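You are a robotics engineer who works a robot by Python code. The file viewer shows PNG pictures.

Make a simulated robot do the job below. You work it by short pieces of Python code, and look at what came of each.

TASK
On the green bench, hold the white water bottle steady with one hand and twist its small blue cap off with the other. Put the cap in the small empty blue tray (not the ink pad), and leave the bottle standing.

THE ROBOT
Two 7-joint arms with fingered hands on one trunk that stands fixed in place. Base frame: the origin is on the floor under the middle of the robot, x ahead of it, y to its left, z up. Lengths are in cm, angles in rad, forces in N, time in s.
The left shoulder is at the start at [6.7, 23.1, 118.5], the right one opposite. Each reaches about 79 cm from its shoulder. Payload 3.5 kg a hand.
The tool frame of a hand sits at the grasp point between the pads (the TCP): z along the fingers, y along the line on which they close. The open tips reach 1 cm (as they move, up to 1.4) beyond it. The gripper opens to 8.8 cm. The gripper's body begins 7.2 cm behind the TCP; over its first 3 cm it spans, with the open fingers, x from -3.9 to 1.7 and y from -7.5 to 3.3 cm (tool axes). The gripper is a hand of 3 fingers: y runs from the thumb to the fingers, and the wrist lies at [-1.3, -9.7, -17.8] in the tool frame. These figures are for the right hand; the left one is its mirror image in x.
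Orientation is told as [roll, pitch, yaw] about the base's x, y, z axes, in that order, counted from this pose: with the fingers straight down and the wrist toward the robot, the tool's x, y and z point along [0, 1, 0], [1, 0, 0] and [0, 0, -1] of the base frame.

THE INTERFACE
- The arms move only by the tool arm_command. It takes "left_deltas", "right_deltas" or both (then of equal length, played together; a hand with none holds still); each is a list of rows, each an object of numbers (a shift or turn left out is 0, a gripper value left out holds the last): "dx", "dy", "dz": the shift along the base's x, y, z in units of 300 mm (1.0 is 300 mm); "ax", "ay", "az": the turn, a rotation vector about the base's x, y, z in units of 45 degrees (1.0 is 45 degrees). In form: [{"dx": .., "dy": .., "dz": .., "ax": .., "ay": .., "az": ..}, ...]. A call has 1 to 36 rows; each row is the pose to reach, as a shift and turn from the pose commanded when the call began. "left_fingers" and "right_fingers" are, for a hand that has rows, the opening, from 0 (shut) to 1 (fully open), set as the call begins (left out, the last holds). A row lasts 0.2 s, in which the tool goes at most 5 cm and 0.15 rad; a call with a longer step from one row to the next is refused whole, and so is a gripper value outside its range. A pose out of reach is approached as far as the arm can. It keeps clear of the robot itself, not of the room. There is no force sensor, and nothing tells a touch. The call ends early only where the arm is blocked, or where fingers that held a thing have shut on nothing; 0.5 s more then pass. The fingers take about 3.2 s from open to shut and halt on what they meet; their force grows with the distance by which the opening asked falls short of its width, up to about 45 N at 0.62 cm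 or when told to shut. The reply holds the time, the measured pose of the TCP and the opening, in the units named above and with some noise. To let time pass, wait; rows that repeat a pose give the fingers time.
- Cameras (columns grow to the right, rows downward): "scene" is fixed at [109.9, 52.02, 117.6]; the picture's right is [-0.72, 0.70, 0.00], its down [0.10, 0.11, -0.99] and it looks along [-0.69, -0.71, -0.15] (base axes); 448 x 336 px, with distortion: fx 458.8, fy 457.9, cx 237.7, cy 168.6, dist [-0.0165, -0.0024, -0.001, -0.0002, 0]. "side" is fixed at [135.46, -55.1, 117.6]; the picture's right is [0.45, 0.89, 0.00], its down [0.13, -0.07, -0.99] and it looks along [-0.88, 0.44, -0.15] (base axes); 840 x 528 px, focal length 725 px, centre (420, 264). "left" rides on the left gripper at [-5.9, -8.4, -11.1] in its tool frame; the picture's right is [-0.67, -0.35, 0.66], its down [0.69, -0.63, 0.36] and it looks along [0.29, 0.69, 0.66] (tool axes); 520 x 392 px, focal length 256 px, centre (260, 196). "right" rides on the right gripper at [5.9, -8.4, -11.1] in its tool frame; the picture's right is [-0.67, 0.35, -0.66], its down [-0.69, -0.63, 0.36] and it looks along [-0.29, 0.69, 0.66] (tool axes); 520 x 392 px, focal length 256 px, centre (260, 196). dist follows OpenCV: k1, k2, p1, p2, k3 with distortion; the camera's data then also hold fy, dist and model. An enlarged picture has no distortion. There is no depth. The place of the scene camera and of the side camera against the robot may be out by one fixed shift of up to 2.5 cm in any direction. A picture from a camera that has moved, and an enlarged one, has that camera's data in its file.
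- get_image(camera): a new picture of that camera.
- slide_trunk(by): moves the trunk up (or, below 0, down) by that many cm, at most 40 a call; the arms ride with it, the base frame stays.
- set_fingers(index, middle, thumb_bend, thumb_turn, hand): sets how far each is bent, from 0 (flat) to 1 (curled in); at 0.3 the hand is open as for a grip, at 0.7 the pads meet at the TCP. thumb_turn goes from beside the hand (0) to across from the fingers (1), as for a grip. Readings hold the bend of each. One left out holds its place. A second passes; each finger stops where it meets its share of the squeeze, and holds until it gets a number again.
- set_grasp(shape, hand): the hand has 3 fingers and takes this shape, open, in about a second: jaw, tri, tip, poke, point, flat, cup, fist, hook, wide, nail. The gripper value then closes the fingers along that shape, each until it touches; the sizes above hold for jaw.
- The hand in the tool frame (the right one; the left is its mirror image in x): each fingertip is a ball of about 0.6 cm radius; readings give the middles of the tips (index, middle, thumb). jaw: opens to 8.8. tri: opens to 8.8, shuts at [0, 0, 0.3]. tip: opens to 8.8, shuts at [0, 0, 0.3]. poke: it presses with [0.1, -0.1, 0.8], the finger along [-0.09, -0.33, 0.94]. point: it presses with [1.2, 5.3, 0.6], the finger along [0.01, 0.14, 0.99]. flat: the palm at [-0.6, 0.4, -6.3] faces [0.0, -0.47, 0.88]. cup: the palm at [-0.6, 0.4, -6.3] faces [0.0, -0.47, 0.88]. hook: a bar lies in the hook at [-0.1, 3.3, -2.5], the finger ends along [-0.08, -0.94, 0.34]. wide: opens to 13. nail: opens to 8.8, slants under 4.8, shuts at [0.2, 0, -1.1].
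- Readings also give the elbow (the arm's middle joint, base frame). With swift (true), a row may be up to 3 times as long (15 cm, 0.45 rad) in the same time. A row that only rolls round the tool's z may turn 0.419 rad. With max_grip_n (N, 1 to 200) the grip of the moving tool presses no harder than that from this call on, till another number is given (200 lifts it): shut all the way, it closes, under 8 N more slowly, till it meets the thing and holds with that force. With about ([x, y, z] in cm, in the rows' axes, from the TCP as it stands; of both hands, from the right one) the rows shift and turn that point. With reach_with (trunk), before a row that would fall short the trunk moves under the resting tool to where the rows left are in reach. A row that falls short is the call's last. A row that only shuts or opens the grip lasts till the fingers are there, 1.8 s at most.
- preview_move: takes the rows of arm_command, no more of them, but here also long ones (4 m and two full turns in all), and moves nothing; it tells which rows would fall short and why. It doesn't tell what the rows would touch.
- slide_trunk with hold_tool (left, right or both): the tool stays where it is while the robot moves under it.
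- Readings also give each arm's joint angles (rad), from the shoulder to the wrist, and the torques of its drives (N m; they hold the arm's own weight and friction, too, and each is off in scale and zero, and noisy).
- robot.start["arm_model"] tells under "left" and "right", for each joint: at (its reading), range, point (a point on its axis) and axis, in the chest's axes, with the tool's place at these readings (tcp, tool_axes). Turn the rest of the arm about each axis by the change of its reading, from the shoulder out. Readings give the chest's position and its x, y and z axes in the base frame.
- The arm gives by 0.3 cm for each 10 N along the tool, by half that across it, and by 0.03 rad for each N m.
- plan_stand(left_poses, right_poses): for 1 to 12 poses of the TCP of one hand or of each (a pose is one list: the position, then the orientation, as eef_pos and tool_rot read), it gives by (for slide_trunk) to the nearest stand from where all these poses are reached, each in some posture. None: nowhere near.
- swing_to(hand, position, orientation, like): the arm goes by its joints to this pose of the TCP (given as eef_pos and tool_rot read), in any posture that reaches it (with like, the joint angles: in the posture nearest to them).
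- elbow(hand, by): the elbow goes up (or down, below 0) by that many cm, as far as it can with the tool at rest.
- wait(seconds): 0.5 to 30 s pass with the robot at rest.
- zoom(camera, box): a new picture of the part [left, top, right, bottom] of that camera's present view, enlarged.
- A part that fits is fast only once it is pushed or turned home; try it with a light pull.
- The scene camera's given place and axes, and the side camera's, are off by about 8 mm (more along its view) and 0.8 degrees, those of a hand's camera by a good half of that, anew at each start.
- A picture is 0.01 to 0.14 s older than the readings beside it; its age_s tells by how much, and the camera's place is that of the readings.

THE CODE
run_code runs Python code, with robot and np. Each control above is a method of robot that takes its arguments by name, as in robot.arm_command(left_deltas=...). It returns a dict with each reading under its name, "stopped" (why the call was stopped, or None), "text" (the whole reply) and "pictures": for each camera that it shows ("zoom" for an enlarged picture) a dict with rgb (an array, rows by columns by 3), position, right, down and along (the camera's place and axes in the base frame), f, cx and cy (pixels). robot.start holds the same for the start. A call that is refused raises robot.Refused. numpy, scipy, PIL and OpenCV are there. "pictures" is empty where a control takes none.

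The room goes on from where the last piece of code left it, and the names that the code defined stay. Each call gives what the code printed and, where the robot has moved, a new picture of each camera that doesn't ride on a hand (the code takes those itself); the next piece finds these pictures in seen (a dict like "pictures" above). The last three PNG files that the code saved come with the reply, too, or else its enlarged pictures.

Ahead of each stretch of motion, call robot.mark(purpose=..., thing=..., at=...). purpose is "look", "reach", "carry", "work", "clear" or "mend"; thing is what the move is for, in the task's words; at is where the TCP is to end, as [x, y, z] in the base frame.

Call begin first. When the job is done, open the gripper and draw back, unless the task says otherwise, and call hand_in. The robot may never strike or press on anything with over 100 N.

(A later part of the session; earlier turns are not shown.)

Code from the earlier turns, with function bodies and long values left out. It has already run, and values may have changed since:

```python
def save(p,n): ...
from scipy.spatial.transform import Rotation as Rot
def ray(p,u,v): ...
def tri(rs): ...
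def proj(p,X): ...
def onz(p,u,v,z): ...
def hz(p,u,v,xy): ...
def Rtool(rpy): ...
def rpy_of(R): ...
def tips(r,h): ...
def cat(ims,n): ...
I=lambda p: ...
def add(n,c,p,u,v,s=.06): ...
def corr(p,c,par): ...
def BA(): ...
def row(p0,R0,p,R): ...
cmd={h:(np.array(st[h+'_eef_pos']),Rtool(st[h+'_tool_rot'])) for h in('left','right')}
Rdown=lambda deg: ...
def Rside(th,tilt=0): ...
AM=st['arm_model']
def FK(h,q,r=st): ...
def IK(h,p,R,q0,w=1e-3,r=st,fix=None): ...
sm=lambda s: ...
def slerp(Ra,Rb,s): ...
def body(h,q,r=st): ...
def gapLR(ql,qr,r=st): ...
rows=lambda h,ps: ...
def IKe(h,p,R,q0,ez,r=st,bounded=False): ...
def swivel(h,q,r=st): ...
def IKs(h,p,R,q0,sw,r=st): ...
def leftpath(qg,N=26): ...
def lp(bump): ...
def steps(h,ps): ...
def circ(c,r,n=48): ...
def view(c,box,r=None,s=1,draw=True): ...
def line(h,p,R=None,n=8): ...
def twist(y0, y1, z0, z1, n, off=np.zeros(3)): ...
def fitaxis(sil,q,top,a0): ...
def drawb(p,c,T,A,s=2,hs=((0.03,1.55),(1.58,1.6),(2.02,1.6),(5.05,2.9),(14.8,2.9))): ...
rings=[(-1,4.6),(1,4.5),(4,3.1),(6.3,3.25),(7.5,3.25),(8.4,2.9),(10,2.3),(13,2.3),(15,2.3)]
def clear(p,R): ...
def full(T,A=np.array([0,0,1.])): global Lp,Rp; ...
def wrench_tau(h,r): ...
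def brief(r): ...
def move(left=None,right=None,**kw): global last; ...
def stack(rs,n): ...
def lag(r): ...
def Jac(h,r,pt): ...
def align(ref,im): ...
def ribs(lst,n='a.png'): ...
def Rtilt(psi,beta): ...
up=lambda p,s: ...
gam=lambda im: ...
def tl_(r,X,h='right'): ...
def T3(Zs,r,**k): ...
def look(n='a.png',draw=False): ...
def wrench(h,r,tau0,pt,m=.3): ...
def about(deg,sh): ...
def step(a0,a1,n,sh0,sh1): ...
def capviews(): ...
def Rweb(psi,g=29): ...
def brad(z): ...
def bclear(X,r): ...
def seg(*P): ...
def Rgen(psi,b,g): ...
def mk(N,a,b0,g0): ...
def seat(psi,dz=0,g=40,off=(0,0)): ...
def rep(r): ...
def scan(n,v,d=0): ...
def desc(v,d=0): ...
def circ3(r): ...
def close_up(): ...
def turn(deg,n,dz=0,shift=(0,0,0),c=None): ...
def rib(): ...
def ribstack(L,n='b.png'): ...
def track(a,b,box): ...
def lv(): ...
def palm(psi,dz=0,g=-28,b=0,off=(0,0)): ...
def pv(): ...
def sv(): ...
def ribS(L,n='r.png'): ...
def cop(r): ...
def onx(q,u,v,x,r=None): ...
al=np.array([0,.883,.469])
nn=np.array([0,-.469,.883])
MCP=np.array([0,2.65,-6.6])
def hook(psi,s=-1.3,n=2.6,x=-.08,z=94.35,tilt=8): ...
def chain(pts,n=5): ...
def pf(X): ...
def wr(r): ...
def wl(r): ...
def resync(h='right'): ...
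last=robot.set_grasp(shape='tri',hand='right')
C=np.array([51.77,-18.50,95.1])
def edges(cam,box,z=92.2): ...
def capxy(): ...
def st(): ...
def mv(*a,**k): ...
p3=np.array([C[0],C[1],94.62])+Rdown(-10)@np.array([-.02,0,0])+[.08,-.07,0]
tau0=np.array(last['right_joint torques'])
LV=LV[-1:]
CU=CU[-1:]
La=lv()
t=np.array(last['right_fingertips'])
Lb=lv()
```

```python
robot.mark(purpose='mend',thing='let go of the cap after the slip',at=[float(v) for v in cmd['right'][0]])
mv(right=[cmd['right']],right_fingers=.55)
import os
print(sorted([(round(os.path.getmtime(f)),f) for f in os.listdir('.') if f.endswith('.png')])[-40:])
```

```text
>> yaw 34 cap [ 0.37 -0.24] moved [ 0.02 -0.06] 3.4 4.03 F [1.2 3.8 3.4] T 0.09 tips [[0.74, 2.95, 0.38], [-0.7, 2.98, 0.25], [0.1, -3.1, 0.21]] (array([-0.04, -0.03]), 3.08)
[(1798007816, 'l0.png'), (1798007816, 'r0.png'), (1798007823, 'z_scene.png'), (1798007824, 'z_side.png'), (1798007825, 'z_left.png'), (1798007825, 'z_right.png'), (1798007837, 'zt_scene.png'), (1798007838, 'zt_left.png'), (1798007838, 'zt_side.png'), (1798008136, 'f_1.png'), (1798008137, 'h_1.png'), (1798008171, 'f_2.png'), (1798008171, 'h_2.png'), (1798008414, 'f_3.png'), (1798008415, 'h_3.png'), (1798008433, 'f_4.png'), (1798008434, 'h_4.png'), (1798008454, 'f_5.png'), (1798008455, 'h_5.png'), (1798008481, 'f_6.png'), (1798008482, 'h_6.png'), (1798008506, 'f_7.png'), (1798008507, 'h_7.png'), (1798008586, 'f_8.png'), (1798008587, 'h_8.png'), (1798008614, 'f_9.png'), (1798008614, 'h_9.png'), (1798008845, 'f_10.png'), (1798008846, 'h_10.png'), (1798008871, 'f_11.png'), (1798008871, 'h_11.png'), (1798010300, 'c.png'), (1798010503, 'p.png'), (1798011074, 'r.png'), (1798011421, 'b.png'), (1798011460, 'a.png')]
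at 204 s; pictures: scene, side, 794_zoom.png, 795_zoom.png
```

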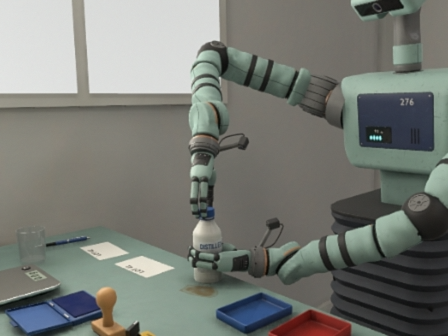

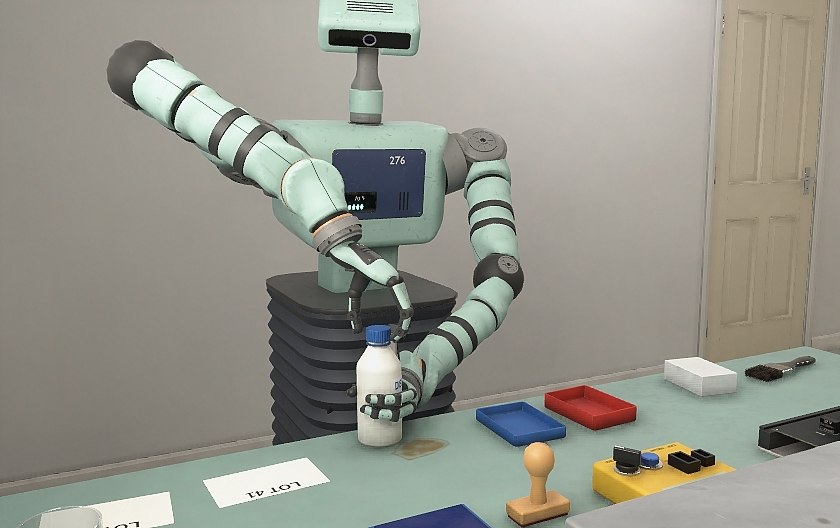

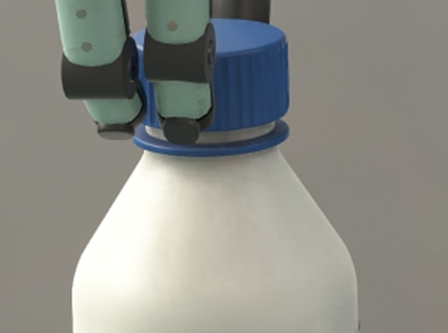

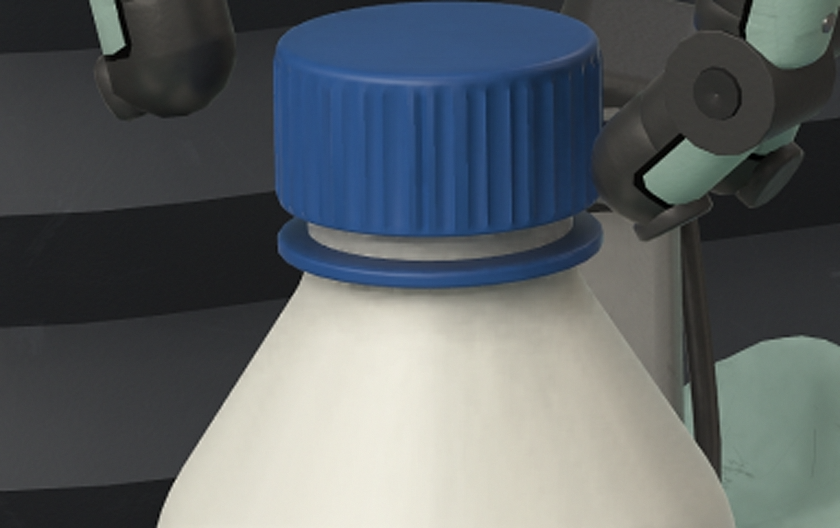

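View /workdir/runs/start0/b.png

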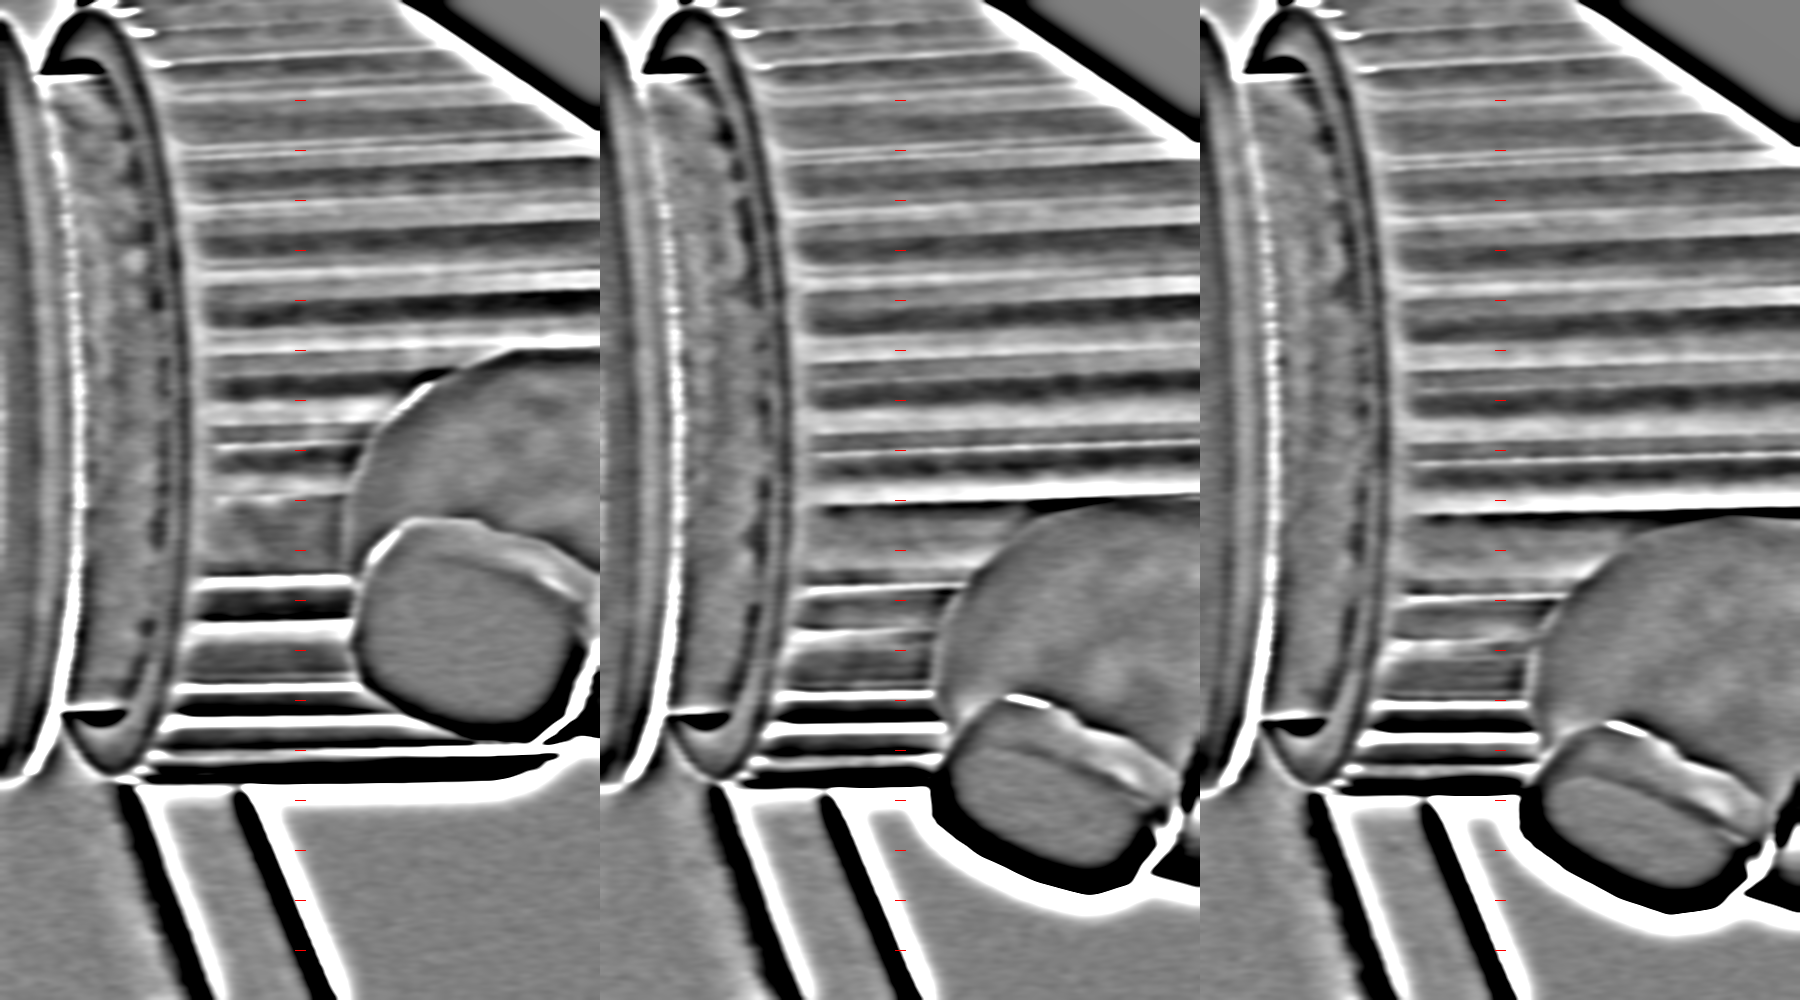

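View /workdir/runs/start0/p.png

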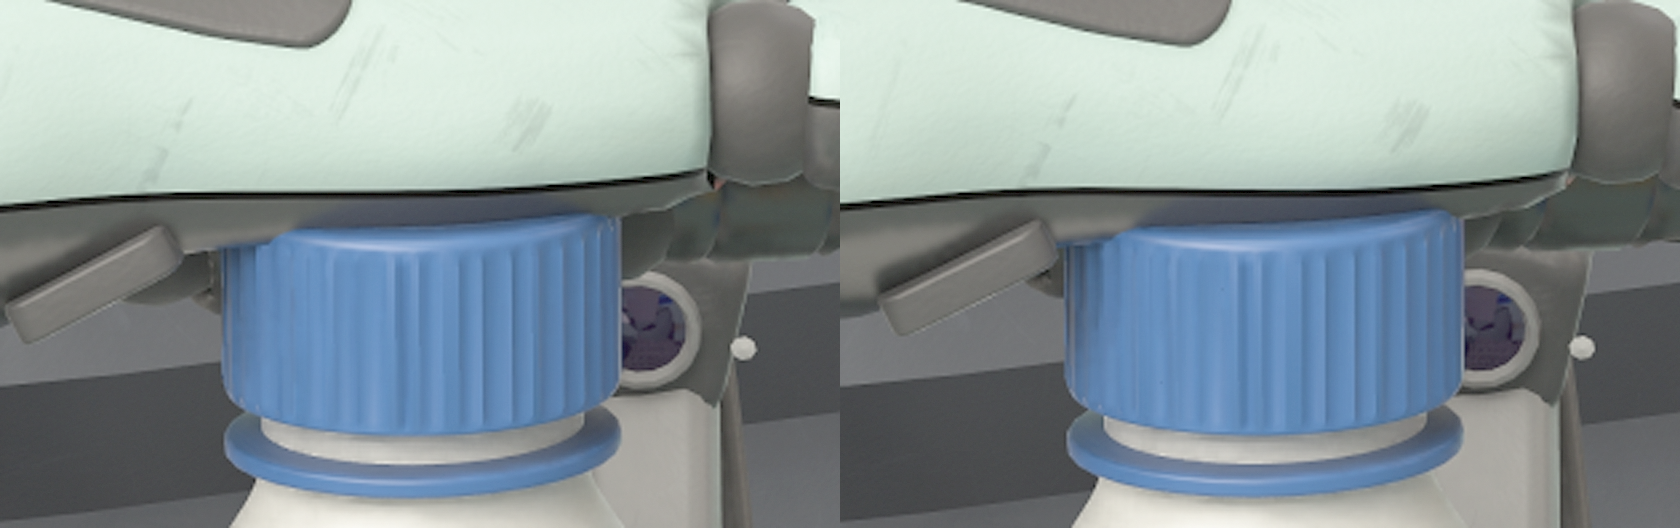

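View /workdir/runs/start0/c.png

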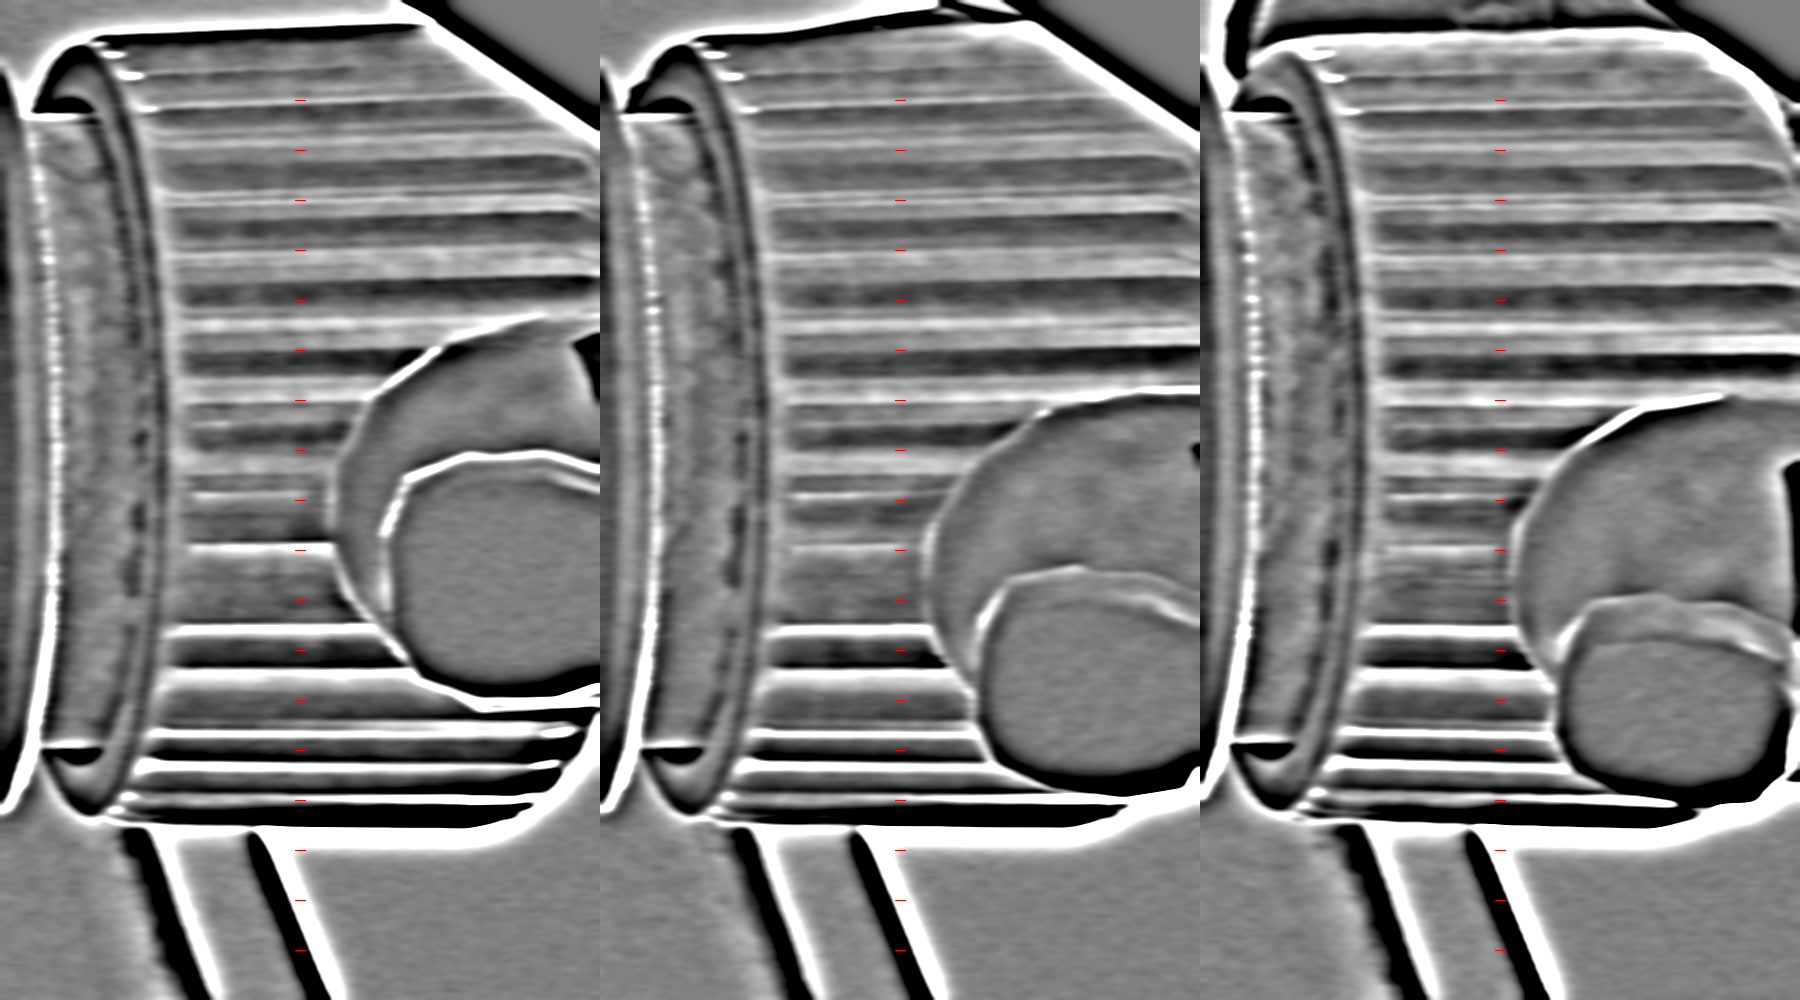

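```python
a=view('side',[310,230,450,360],draw=False)[1];b=view('right',[60,0,520,392],draw=False,s=2)[1];c=view('left',[200,0,520,260],draw=False,s=2)[1]
gam(a).resize((a.width*2,a.height*2)).save('a.png');gam(b).save('b.png');gam(c).save('c.png')
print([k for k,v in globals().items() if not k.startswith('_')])
print(MCP,al,nn,AM['right']['range'])
```

```text
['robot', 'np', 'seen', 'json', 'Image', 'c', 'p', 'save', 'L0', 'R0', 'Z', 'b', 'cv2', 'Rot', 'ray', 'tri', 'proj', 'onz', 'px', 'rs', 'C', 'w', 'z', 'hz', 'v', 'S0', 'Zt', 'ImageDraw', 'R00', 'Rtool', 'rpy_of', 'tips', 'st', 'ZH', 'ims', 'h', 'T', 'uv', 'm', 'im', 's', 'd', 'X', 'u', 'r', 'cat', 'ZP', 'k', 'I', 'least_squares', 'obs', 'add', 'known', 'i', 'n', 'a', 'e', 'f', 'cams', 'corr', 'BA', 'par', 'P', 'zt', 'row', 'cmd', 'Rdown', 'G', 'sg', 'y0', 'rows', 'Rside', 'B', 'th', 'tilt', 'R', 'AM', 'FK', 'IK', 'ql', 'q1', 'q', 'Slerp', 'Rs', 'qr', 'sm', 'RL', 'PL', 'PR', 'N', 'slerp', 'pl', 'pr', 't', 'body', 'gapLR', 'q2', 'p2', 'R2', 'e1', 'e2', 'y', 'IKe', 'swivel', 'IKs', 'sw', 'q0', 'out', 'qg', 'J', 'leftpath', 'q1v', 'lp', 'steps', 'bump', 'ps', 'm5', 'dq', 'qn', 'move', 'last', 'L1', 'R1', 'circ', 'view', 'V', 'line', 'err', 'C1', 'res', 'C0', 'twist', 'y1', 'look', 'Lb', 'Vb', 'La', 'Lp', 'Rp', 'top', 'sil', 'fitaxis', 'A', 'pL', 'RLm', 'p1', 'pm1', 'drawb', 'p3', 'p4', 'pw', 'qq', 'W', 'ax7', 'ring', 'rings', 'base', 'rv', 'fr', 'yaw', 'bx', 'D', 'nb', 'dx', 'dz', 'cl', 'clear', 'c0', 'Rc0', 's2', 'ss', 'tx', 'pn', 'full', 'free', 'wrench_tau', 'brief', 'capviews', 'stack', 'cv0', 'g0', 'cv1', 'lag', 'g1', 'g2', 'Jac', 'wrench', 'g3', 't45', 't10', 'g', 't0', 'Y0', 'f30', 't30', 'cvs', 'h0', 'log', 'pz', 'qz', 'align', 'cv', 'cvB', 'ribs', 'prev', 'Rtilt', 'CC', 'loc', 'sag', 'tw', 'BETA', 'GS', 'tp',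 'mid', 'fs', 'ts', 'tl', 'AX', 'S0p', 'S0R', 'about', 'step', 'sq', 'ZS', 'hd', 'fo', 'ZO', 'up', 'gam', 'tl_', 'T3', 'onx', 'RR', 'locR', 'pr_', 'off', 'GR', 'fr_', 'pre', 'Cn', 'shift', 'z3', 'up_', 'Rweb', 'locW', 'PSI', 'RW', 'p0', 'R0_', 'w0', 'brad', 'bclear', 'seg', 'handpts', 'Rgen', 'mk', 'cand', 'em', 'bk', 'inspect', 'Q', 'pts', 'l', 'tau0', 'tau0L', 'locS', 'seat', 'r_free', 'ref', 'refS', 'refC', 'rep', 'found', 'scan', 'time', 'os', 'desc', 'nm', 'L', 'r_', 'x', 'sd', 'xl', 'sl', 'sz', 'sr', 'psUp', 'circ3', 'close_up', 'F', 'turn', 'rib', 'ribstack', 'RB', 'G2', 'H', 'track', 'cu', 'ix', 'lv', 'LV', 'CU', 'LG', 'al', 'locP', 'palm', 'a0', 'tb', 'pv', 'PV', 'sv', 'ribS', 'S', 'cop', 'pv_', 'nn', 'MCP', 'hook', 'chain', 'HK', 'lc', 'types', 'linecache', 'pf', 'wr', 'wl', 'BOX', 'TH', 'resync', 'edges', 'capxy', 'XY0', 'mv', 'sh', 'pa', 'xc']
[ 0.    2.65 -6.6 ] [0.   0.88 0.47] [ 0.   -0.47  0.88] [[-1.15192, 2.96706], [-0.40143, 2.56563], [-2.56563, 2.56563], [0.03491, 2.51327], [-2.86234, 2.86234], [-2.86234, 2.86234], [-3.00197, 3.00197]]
at 204 s; pictures: a.png, b.png, c.png
```

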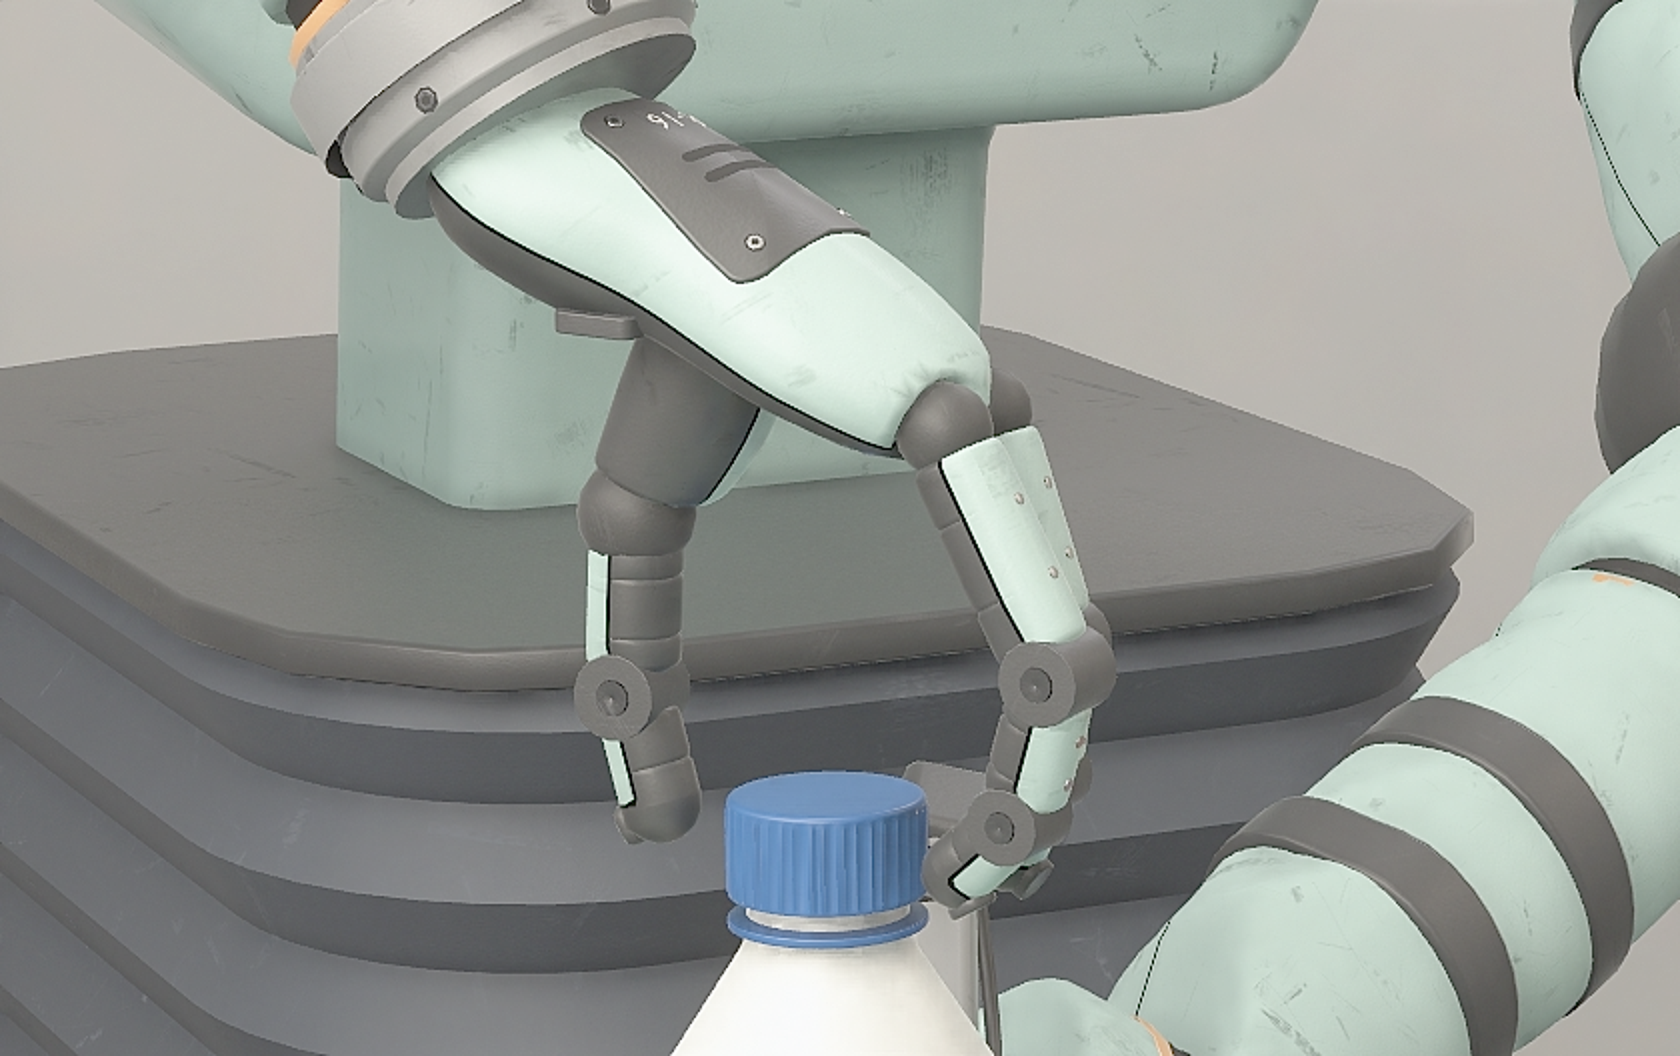

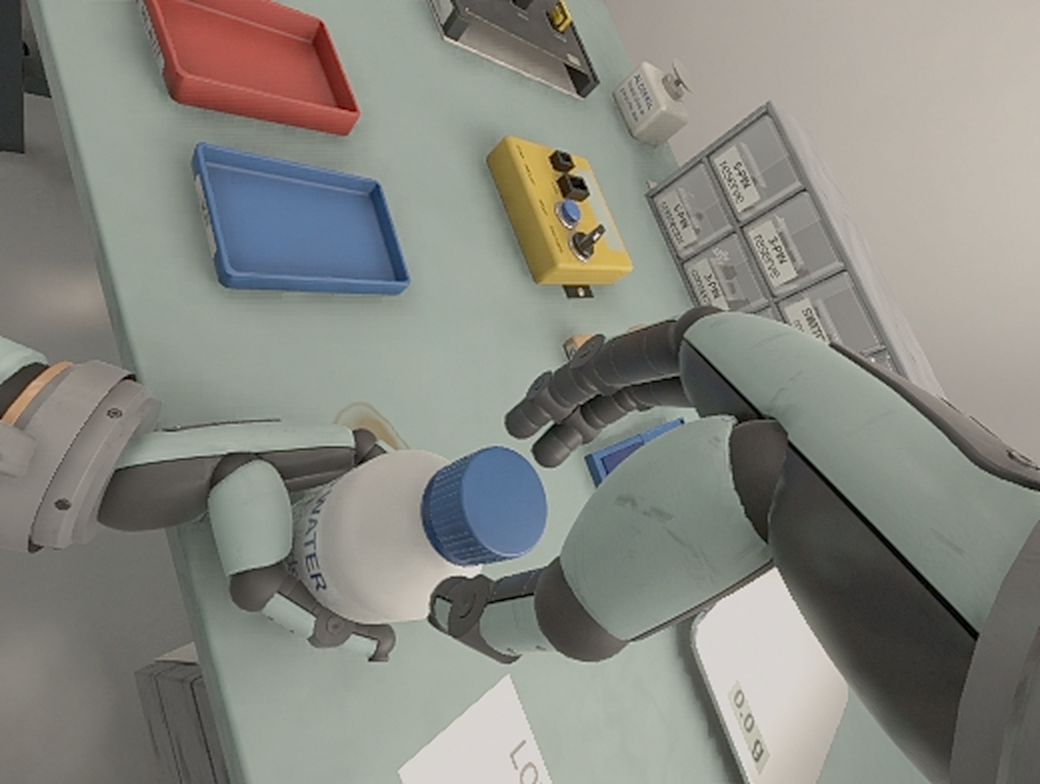

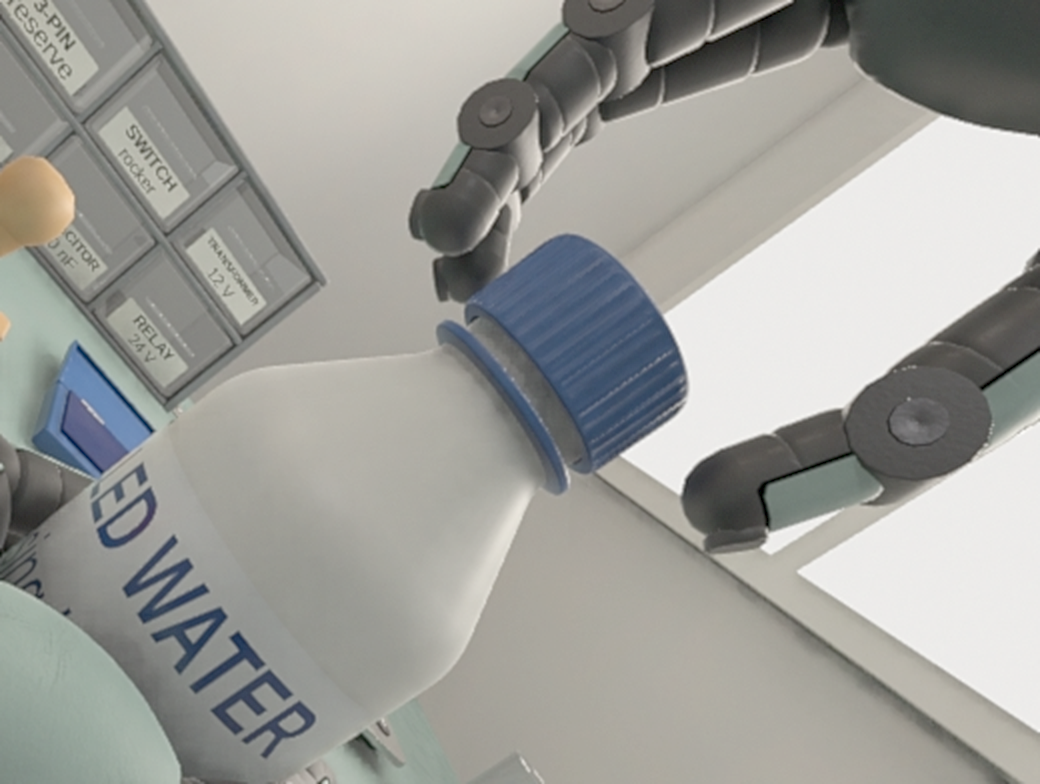

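View /workdir/runs/start0/z_side.png

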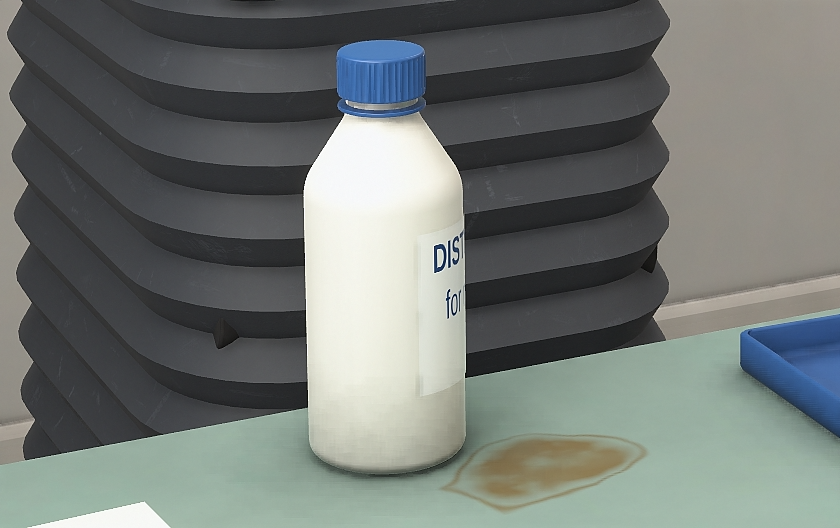

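```python
def short(r):
    try: return (r['time_s'],r['right_shape'],r['right_bend'],[list(pf(t)) for t in r['right_fingertips']],r['right_tool_rot'],r['right_joint torques'])
    except Exception as e: return str(type(r))
for nm in ['HK','LG','log','TH','H','found']:
    v=globals()[nm];print(nm,type(v),len(v) if hasattr(v,'__len__') else '')
    try:
        it=v.items() if isinstance(v,dict) else enumerate(v)
        for k_,e_ in list(it)[:40]:print('  ',k_,short(e_))
    except Exception as e:print(e)
print(rings)
```

```text
HK <class 'numpy.ndarray'> 60
   0 <class 'numpy.ndarray'>
   1 <class 'numpy.ndarray'>
   2 <class 'numpy.ndarray'>
   3 <class 'numpy.ndarray'>
   4 <class 'numpy.ndarray'>
   5 <class 'numpy.ndarray'>
   6 <class 'numpy.ndarray'>
   7 <class 'numpy.ndarray'>
   8 <class 'numpy.ndarray'>
   9 <class 'numpy.ndarray'>
   10 <class 'numpy.ndarray'>
   11 <class 'numpy.ndarray'>
   12 <class 'numpy.ndarray'>
   13 <class 'numpy.ndarray'>
   14 <class 'numpy.ndarray'>
   15 <class 'numpy.ndarray'>
   16 <class 'numpy.ndarray'>
   17 <class 'numpy.ndarray'>
   18 <class 'numpy.ndarray'>
   19 <class 'numpy.ndarray'>
   20 <class 'numpy.ndarray'>
   21 <class 'numpy.ndarray'>
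   22 <class 'numpy.ndarray'>
   23 <class 'numpy.ndarray'>
   24 <class 'numpy.ndarray'>
   25 <class 'numpy.ndarray'>
   26 <class 'numpy.ndarray'>
   27 <class 'numpy.ndarray'>
   28 <class 'numpy.ndarray'>
   29 <class 'numpy.ndarray'>
   30 <class 'numpy.ndarray'>
   31 <class 'numpy.ndarray'>
   32 <class 'numpy.ndarray'>
   33 <class 'numpy.ndarray'>
   34 <class 'numpy.ndarray'>
   35 <class 'numpy.ndarray'>
   36 <class 'numpy.ndarray'>
   37 <class 'numpy.ndarray'>
   38 <class 'numpy.ndarray'>
   39 <class 'numpy.ndarray'>
LG <class 'list'> 3
   0 (118.9, 'fingers', [0.54, 0.52, 0.7, 1.0], [[np.float64(0.55), np.float64(2.77), np.float64(6.73)], [np.float64(-0.9), np.float64(3.22), np.float64(6.13)], [np.float64(-0.28), np.float64(-0.6), np.float64(8.36)]], [-0.006, 0.063, -0.282], [10.96, 3.63, 2.59, -1.93, -0.06, -0.5, -0.34])
   1 (119.6, 'fingers', [0.53, 0.52, 0.7, 1.0], [[np.float64(0.55), np.float64(2.77), np.float64(6.73)], [np.float64(-0.9), np.float64(3.22), np.float64(6.13)], [np.float64(-0.07), np.float64(-0.56), np.float64(8.37)]], [0.001, 0.065, -0.146], [11.61, 3.42, 3.26, -1.94, -0.14, -0.43, -0.39])
   2 (120.2, 'fingers', [0.54, 0.52, 0.71, 1.0], [[np.float64(0.55), np.float64(2.77), np.float64(6.73)], [np.float64(-0.9), np.float64(3.22), np.float64(6.13)], [np.float64(-0.01), np.float64(-0.46), np.float64(8.35)]], [-0.003, 0.07, -0.005], [11.91, 4.29, 3.03, -2.58, -0.34, -0.98, -0.32])
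log <class 'list'> 7
   0 (47.5, 'tri', [0.59, 0.61, 0.6, 1.0], [[np.float64(0.76), np.float64(2.48), np.float64(6.45)], [np.float64(-0.81), np.float64(2.25), np.float64(6.66)], [np.float64(0.01), np.float64(-0.72), np.float64(8.06)]], [0.001, -0.003, -0.521], [15.7, 4.13, 6.42, -0.63, -0.44, -0.09, 0.04])
   1 (48.6, 'tri', [0.59, 0.63, 0.59, 0.97], [[np.float64(0.94), np.float64(2.54), np.float64(6.54)], [np.float64(-0.86), np.float64(2.12), np.float64(6.66)], [np.float64(0.56), np.float64(-0.66), np.float64(8.06)]], [-0.003, -0.007, -0.285], [15.2, 2.99, 8.02, 0.67, -0.44, 0.73, -0.06])
   2 (49.7, 'tri', [0.59, 0.63, 0.58, 0.96], [[np.float64(0.84), np.float64(2.44), np.float64(6.46)], [np.float64(-0.86), np.float64(2.12), np.float64(6.66)], [np.float64(0.72), np.float64(-0.69), np.float64(8.01)]], [-0.004, -0.004, -0.163], [15.18, 1.87, 6.93, 1.24, -0.22, 0.66, -0.13])
   3 (50.6, 'tri', [0.59, 0.64, 0.59, 0.96], [[np.float64(0.84), np.float64(2.44), np.float64(6.46)], [np.float64(-0.82), np.float64(2.04), np.float64(6.75)], [np.float64(0.72), np.float64(-0.69), np.float64(8.01)]], [-0.005, 0.001, -0.069], [14.68, 2.52, 7.87, 1.68, -0.25, 1.15, -0.35])
   4 (51.2, 'tri', [0.59, 0.65, 0.59, 0.94], [[np.float64(0.84), np.float64(2.44), np.float64(6.46)], [np.float64(-0.87), np.float64(1.87), np.float64(6.67)], [np.float64(0.83), np.float64(-0.72), np.float64(8.09)]], [-0.008, -0.005, 0.034], [14.94, 1.94, 8.48, 1.86, -0.25, 1.49, -0.35])
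   5 (52.1, 'tri', [0.59, 0.67, 0.59, 0.91], [[np.float64(0.74), np.float64(2.45), np.float64(6.51)], [np.float64(-0.95), np.float64(1.82), np.float64(6.7)], [np.float64(1.14), np.float64(-0.62), np.float64(8.08)]], [-0.005, -0.003, 0.137], [14.87, 1.32, 8.72, 2.46, -0.04, 1.88, -0.34])
   6 (52.8, 'tri', [0.59, 0.68, 0.6, 0.9], [[np.float64(0.64), np.float64(2.57), np.float64(6.48)], [np.float64(-0.93), np.float64(1.72), np.float64(6.76)], [np.float64(1.42), np.float64(-0.57), np.float64(7.94)]], [-0.008, -0.007, 0.247], [15.11, 1.54, 8.71, 3.0, -0.01, 1.99, -0.29])
TH <class 'numpy.ndarray'> 10
   0 <class 'numpy.ndarray'>
   1 <class 'numpy.ndarray'>
   2 <class 'numpy.ndarray'>
   3 <class 'numpy.ndarray'>
   4 <class 'numpy.ndarray'>
   5 <class 'numpy.ndarray'>
   6 <class 'numpy.ndarray'>
   7 <class 'numpy.ndarray'>
   8 <class 'numpy.ndarray'>
   9 <class 'numpy.ndarray'>
H <class 'list'> 4
   0 <class 'tuple'>
   1 <class 'tuple'>
   2 <class 'tuple'>
   3 <class 'tuple'>
found <class 'dict'> 21
   0.0 <class 'tuple'>
   62.6 <class 'tuple'>
   105.9 <class 'tuple'>
   36.0 <class 'tuple'>
   38.4 <class 'tuple'>
   40.1 <class 'tuple'>
   41.6 <class 'tuple'>
   43.0 <class 'tuple'>
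   45.2 <class 'tuple'>
   47.5 <class 'tuple'>
   48.6 <class 'tuple'>
   49.7 <class 'tuple'>
   50.6 <class 'tuple'>
   51.2 <class 'tuple'>
   52.1 <class 'tuple'>
   52.8 <class 'tuple'>
   57.1 <class 'tuple'>
   65.0 <class 'tuple'>
   68.6 <class 'tuple'>
   76.8 <class 'tuple'>
   104.6 <class 'tuple'>
[(-1, 4.6), (1, 4.5), (4, 3.1), (6.3, 3.25), (7.5, 3.25), (8.4, 2.9), (10, 2.3), (13, 2.3), (15, 2.3)]
at 204 s; pictures: none, as the robot has not moved
```

```python
def hookD(a,s=-1.6,n=2.6,x=0,z=94.6,tilt=8):
    # a: heading (deg) of the hand's long axis (al)
    b=np.radians(a-62);R=np.array([[0,0,-1],[-np.sin(b),np.cos(b),0],[np.cos(b),np.sin(b),0]]).T
    R=R@Rot.from_rotvec(al/np.linalg.norm(al)*np.radians(tilt)).as_matrix()
    loc=MCP+s*al+n*nn+[x,0,0];return np.array([C[0],C[1],z])-R@loc,R
p,R=hookD(40);print(R@nn,R@al)
qn=np.array(last['right_joint angles']);qL=np.array(last['left_joint angles']);print(qn)
rng=np.random.default_rng(0);rg=np.array(AM['right']['range'])
for a in range(-20,121,20):
    p,R=hookD(a);sol=[]
    q,e=IK('right',p,R,qn,r=last)
    print(a,'near',q.round(2),round(e,3),'gap',gapLR(qL,q,last).round(1),'elbow',FK('right',q,last)[2][3].round(0),'wrist',(p+R@[-1.3,-9.7,-17.8]).round(0))
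    print('    ',robot.plan_stand(right_poses=[[*map(float,p),*map(float,rpy_of(R))]])['text'][:200].replace('\n',' | '))
```

```text
[ 0.64 -0.76 -0.14] [ 0.77  0.64 -0.  ]
[ 1.97  1.2  -2.09  1.92  1.5  -0.51  0.81]
-20 near [ 1.82  0.46 -2.24  1.73  1.72 -2.5   2.22] 0.0 gap -2.9 elbow [ 37. -24. 120.] wrist [40. -7. 97.]
     by: 0.0
0 near [ 1.68  0.68 -2.12  1.92  1.09 -2.4   1.93] 0.0 gap -1.3 elbow [ 36. -31. 118.] wrist [ 37. -12.  97.]
     by: 0.0
20 near [ 1.61  0.87 -2.11  2.03  0.41 -1.98  1.56] 0.0 gap 1.3 elbow [ 34. -37. 118.] wrist [ 36. -17.  97.]
     by: 0.0
40 near [ 1.52  1.06 -2.06  2.03 -0.2  -1.46  1.34] 0.0 gap 2.0 elbow [ 31. -42. 117.] wrist [ 36. -23.  97.]
     by: 0.0
60 near [ 1.51  1.15 -2.06  1.93 -0.8  -1.04  1.49] 0.0 gap 1.5 elbow [ 29. -44. 118.] wrist [ 39. -28.  97.]
     by: 0.0
80 near [ 0.75  1.14 -0.99  1.75  0.32  0.36 -0.79] 0.0 gap 2.3 elbow [ 21. -48. 106.] wrist [ 43. -32.  97.]
     by: 0.0
100 near [ 1.31  1.14 -1.75  1.5   0.36  1.01 -1.01] 0.0 gap 4.0 elbow [ 28. -45. 114.] wrist [ 48. -34.  97.]
     by: 0.0
120 near [ 1.39  0.98 -1.85  1.19 -0.03  1.52 -0.99] 0.0 gap 4.3 elbow [ 31. -41. 114.] wrist [ 53. -34.  97.]
     by: -10.0
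at 204 s; pictures: scene, side
```

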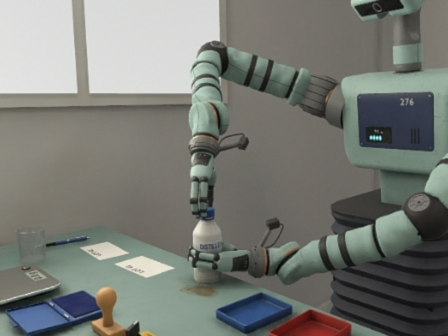

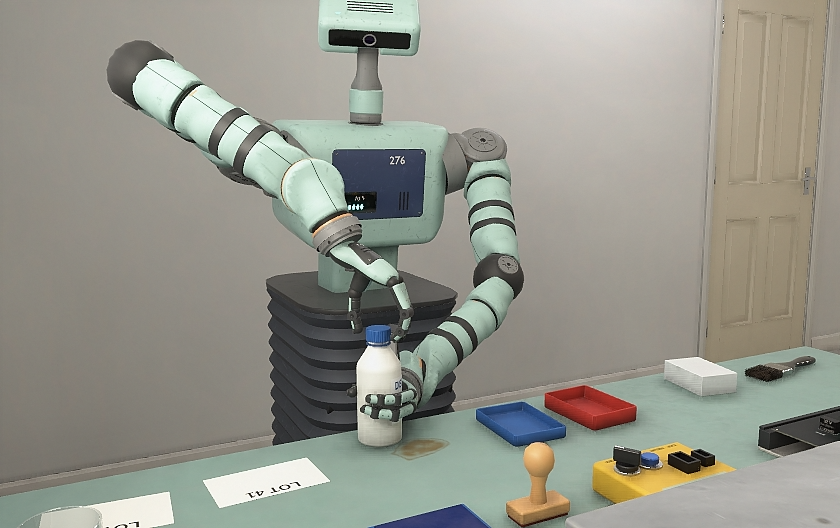

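```python
P2=lambda x,s,n:MCP+s*al+n*nn+np.array([x,0,0])
FI=np.vstack([chain([P2(1.1,0,0),P2(.9,2.9,2.8),P2(.8,3.7,4.9),[.74,2.95,.38]]),chain([P2(-1.5,0,0),P2(-1.1,3.3,2.8),P2(-.9,4.2,5),[-.7,2.98,.25]])])
TB=np.vstack([chain([P2(.8,-4.5,.8),P2(.5,-6,3.3),P2(.3,-6.5,6),P2(.2,-6.5,8)]),chain([P2(.8,-4.5,.8),P2(.5,-5,3.5),P2(.3,-5,6),P2(.2,-4.5,8)])])
PM=np.array([P2(x,s,.3) for x in np.linspace(-1.5,1.1,4) for s in np.linspace(-8,-.5,10)])
def hc(p,R):return [round(float(bclear(p+X@R.T,r_)),2) for X,r_ in((FI,.65),(TB,.9),(PM,1.0))]
A0=62
pE,RE=hookD(A0,n=3.3,s=-1.6);p0,R0_=cmd['right'];locE=P2(0,-1.6,3.3)
ang=Rot.from_matrix(RE@R0_.T).magnitude();print(np.degrees(ang))
N=20;ps=[];c0=p0+R0_@locE;c1=pE+RE@locE;print(c0,c1)
def trap(t,a=.2):
    t=np.clip(t,0,1);v=1/(1-a)
    return v*t*t/(2*a) if t<a else (1-v*(1-t)**2/(2*a) if t>1-a else v*(t-a/2))
for i in range(1,N+1):
    t=i/N;R=slerp(R0_,RE,float(trap(t/.8)));c=c0+(c1-c0)*sm(min(1,t/.8));c[2]=c0[2]+(c1[2]-c0[2])*sm(max(0,(t-.4)/.6))+1.5*np.sin(np.pi*min(1,t/.6))
    ps.append((c-R@locE,R))
q=qn.copy()
for p,R in ps+[hookD(a) for a in range(70,131,10)]:
    q,e=IK('right',p,R,q,r=last);print(p.round(1),hc(p,R),q.round(2),round(e,3),gapLR(qL,q,last).round(1))
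print(steps('right',ps))
print(robot.preview_move(right_deltas=rows('right',ps+[hookD(a) for a in range(70,131,10)]))['text'])
```

```text
96.44169917344027
[ 52.01 -18.97  99.06] [ 51.77 -18.5   94.6 ]
[ 52.2 -18.9  95. ] [0.8, 2.8, 5.46] [ 1.96  1.2  -2.09  1.91  1.49 -0.5   0.8 ] 0.0 5.1
[ 52.4 -19.   95.4] [0.92, 2.86, 5.82] [ 1.95  1.22 -2.07  1.94  1.38 -0.52  0.85] 0.0 5.6
[ 52.8 -19.1  95.8] [1.16, 2.86, 6.12] [ 1.92  1.24 -2.02  1.97  1.21 -0.55  0.92] 0.0 6.2
[ 53.2 -19.2  96.1] [1.54, 2.82, 6.31] [ 1.87  1.27 -1.96  2.02  1.02 -0.59  0.98] 0.0 6.5
[ 53.7 -19.3  96.4] [1.96, 2.81, 6.37] [ 1.81  1.29 -1.9   2.05  0.84 -0.63  1.03] 0.0 6.8
[ 54.1 -19.3  96.7] [2.36, 2.81, 6.29] [ 1.74  1.3  -1.85  2.09  0.67 -0.66  1.05] 0.0 7.1
[ 54.5 -19.3  97. ] [2.71, 2.83, 6.08] [ 1.68  1.31 -1.81  2.11  0.5  -0.69  1.07] 0.0 7.5
[ 54.9 -19.3  97.1] [3.02, 2.87, 5.74] [ 1.61  1.32 -1.77  2.13  0.34 -0.71  1.08] 0.0 8.0
[ 55.2 -19.2  97.2] [3.22, 2.89, 5.19] [ 1.54  1.32 -1.73  2.13  0.16 -0.72  1.09] 0.0 7.9
[ 55.5 -19.1  97. ] [3.31, 2.78, 4.41] [ 1.47  1.32 -1.7   2.13 -0.03 -0.73  1.1 ] 0.0 7.6
[ 55.8 -18.9  96.7] [3.29, 2.51, 3.45] [ 1.39  1.31 -1.67  2.11 -0.22 -0.73  1.11] 0.0 6.9
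[ 55.9 -18.7  96.3] [2.61, 1.95, 2.36] [ 1.33  1.3  -1.65  2.08 -0.42 -0.73  1.14] 0.0 5.3
[ 56.1 -18.5  96.2] [2.1, 1.61, 1.62] [ 1.28  1.29 -1.64  2.05 -0.62 -0.73  1.18] 0.0 4.1
[ 56.1 -18.3  96. ] [1.68, 1.25, 1.0] [ 1.24  1.27 -1.63  2.02 -0.78 -0.74  1.22] 0.0 3.2
[ 56.2 -18.2  95.7] [1.39, 0.94, 0.62] [ 1.22  1.26 -1.63  1.99 -0.88 -0.75  1.25] 0.0 2.6
[ 56.2 -18.2  95.2] [1.31, 0.81, 0.51] [ 1.21  1.25 -1.64  1.98 -0.92 -0.75  1.27] 0.0 2.2
[ 56.2 -18.2  94.8] [1.31, 0.8, 0.45] [ 1.2   1.24 -1.64  1.97 -0.93 -0.76  1.27] 0.0 2.0
[ 56.2 -18.2  94.4] [1.31, 0.8, 0.39] [ 1.19  1.23 -1.64  1.96 -0.94 -0.76  1.28] 0.0 1.8
[ 56.2 -18.2  94.2] [1.31, 0.8, 0.39] [ 1.19  1.23 -1.64  1.95 -0.95 -0.77  1.28] 0.0 1.7
[ 56.2 -18.2  94.1] [1.31, 0.8, 0.39] [ 1.19  1.23 -1.64  1.95 -0.95 -0.77  1.29] 0.0 1.6
[ 56.7 -17.8  94. ] [0.82, 0.68, -0.29] [ 1.24  1.23 -1.7   1.86 -1.3  -0.7   1.61] 0.0 1.7
[ 56.5 -16.9  94. ] [0.82, 0.68, -0.29] [ 1.35  1.21 -1.84  1.75 -1.64 -0.77  2.01] 0.0 2.3
[ 56.2 -16.1  94. ] [0.82, 0.68, -0.29] [ 1.44  1.16 -1.96  1.63 -1.86 -0.93  2.33] 0.0 3.1
[ 55.7 -15.4  94. ] [0.82, 0.68, -0.29] [ 1.48  1.1  -2.02  1.5  -1.99 -1.12  2.58] 0.0 4.0
[ 55.1 -14.8  94. ] [0.82, 0.68, -0.29] [ 1.5   1.03 -2.04  1.35 -2.08 -1.34  2.79] 0.0 4.1
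[ 54.4 -14.2  94. ] [0.82, 0.68, -0.29] [ 1.49  0.95 -2.04  1.19 -2.11 -1.57  2.97] 0.0 4.3
[ 53.6 -13.8  94. ] [0.82, 0.68, -0.29] [ 1.68  0.73 -2.55  1.07 -1.61 -1.97  2.98] 0.047 4.0
(np.float64(0.5920417192085939), 0.13150196771831482)
every row is in reach
right fingertips at the last pose, as now bent (base frame): [[50.9, -12.4, 93.7], [51.0, -12.3, 95.1], [56.6, -14.7, 93.9]]
at 204 s; pictures: scene, side
```

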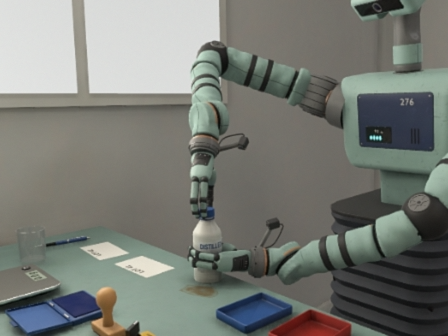

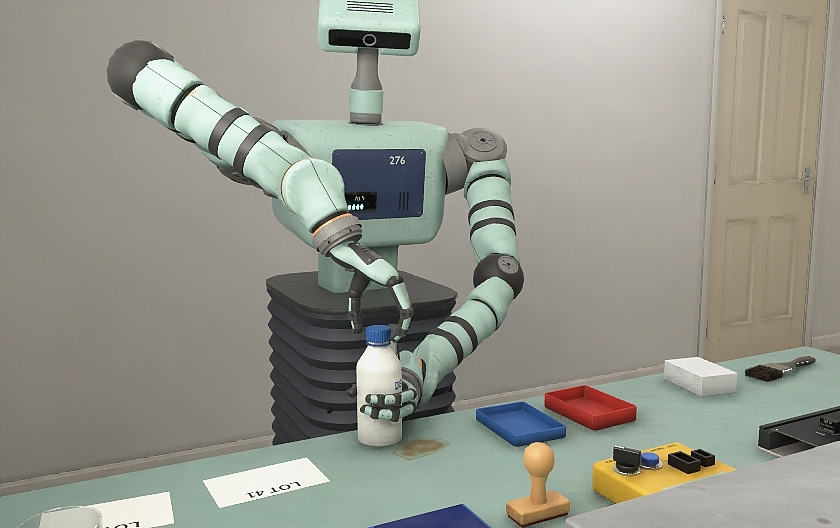

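```python
robot.mark(purpose='reach',thing='the blue cap, to wrap it with the fingers',at=[float(v) for v in pE])
last=robot.set_fingers(thumb_bend=0,thumb_turn=1,hand='right');print(last['right_bend'],[pf(t) for t in last['right_fingertips']])
if last['right_bend'][2]>.1:
    last=robot.set_fingers(thumb_bend=0,hand='right');print(last['right_bend'],[pf(t) for t in last['right_fingertips']])
N=16;ps=[];c1=pE+RE@locE+[0,0,2.6]
for i in range(1,N+1):
    t=i/N;R=slerp(R0_,RE,float(trap(t)));c=c0+(c1-c0)*sm(t);c[2]=c0[2]+(c1[2]-c0[2])*sm(max(0,(t-.5)/.5))+1.5*np.sin(np.pi*min(1,t/.75))
    ps.append((c-R@locE,R))
print(np.min([hc(*k) for k in ps],0),steps('right',ps))
move(right=ps);wr(last)
def look2(n='a.png'):
    a=view('scene',[180,190,240,235],s=2,draw=False)[1];b=view('side',[335,305,425,362],draw=False)[1]
    d=view('right',[220,90,500,300],s=2,draw=False)[1];c=view('left',[260,30,500,210],s=2,draw=False)[1]
    stack([[gam(a),gam(b)],[gam(c).resize((868,654)),gam(d).resize((868,654))]],n)
look2()
```

```text
[0.48, 0.49, 0.0, 0.99] [array([0.74, 3.54, 6.02]), array([-0.7 ,  3.5 ,  5.89]), array([ 0.15, -5.27,  9.62])]
[0.8  1.43 1.08] (np.float64(0.5920417192085939), 0.13150196771831482)
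left [52.49, -21.49, 86.45] [-1.75, 0.061, 0.281] 3.03 [[-0.61, 1.75, 0.0], [0.96, 1.25, 0.06], [-0.29, -1.9, -0.13]] [8.63, -0.85, 1.84, 1.09, 0.29, 0.49, -0.05]
right [56.05, -18.08, 96.74] [-1.441, -0.066, 1.573] 8.17 [[0.74, 2.95, 0.38], [-0.7, 2.98, 0.25], [0.24, -6.58, -0.63]] [11.34, 7.59, 5.58, 0.9, -0.16, -0.47, 0.01]
[1.239, 1.288, -1.623, 2.026, -0.873, -0.724, 1.223] 208.3 None
cap [ 2.92 -1.59  3.86] tips [array([0.74, 3.54, 6.02]), array([-0.7 ,  3.5 ,  5.89]), array([ 0.24, -5.35,  9.6 ])] R,z [(5.69, 96.15), (5.7, 97.6), (7.13, 96.15)]
at 208 s; pictures: scene, side, a.png
```

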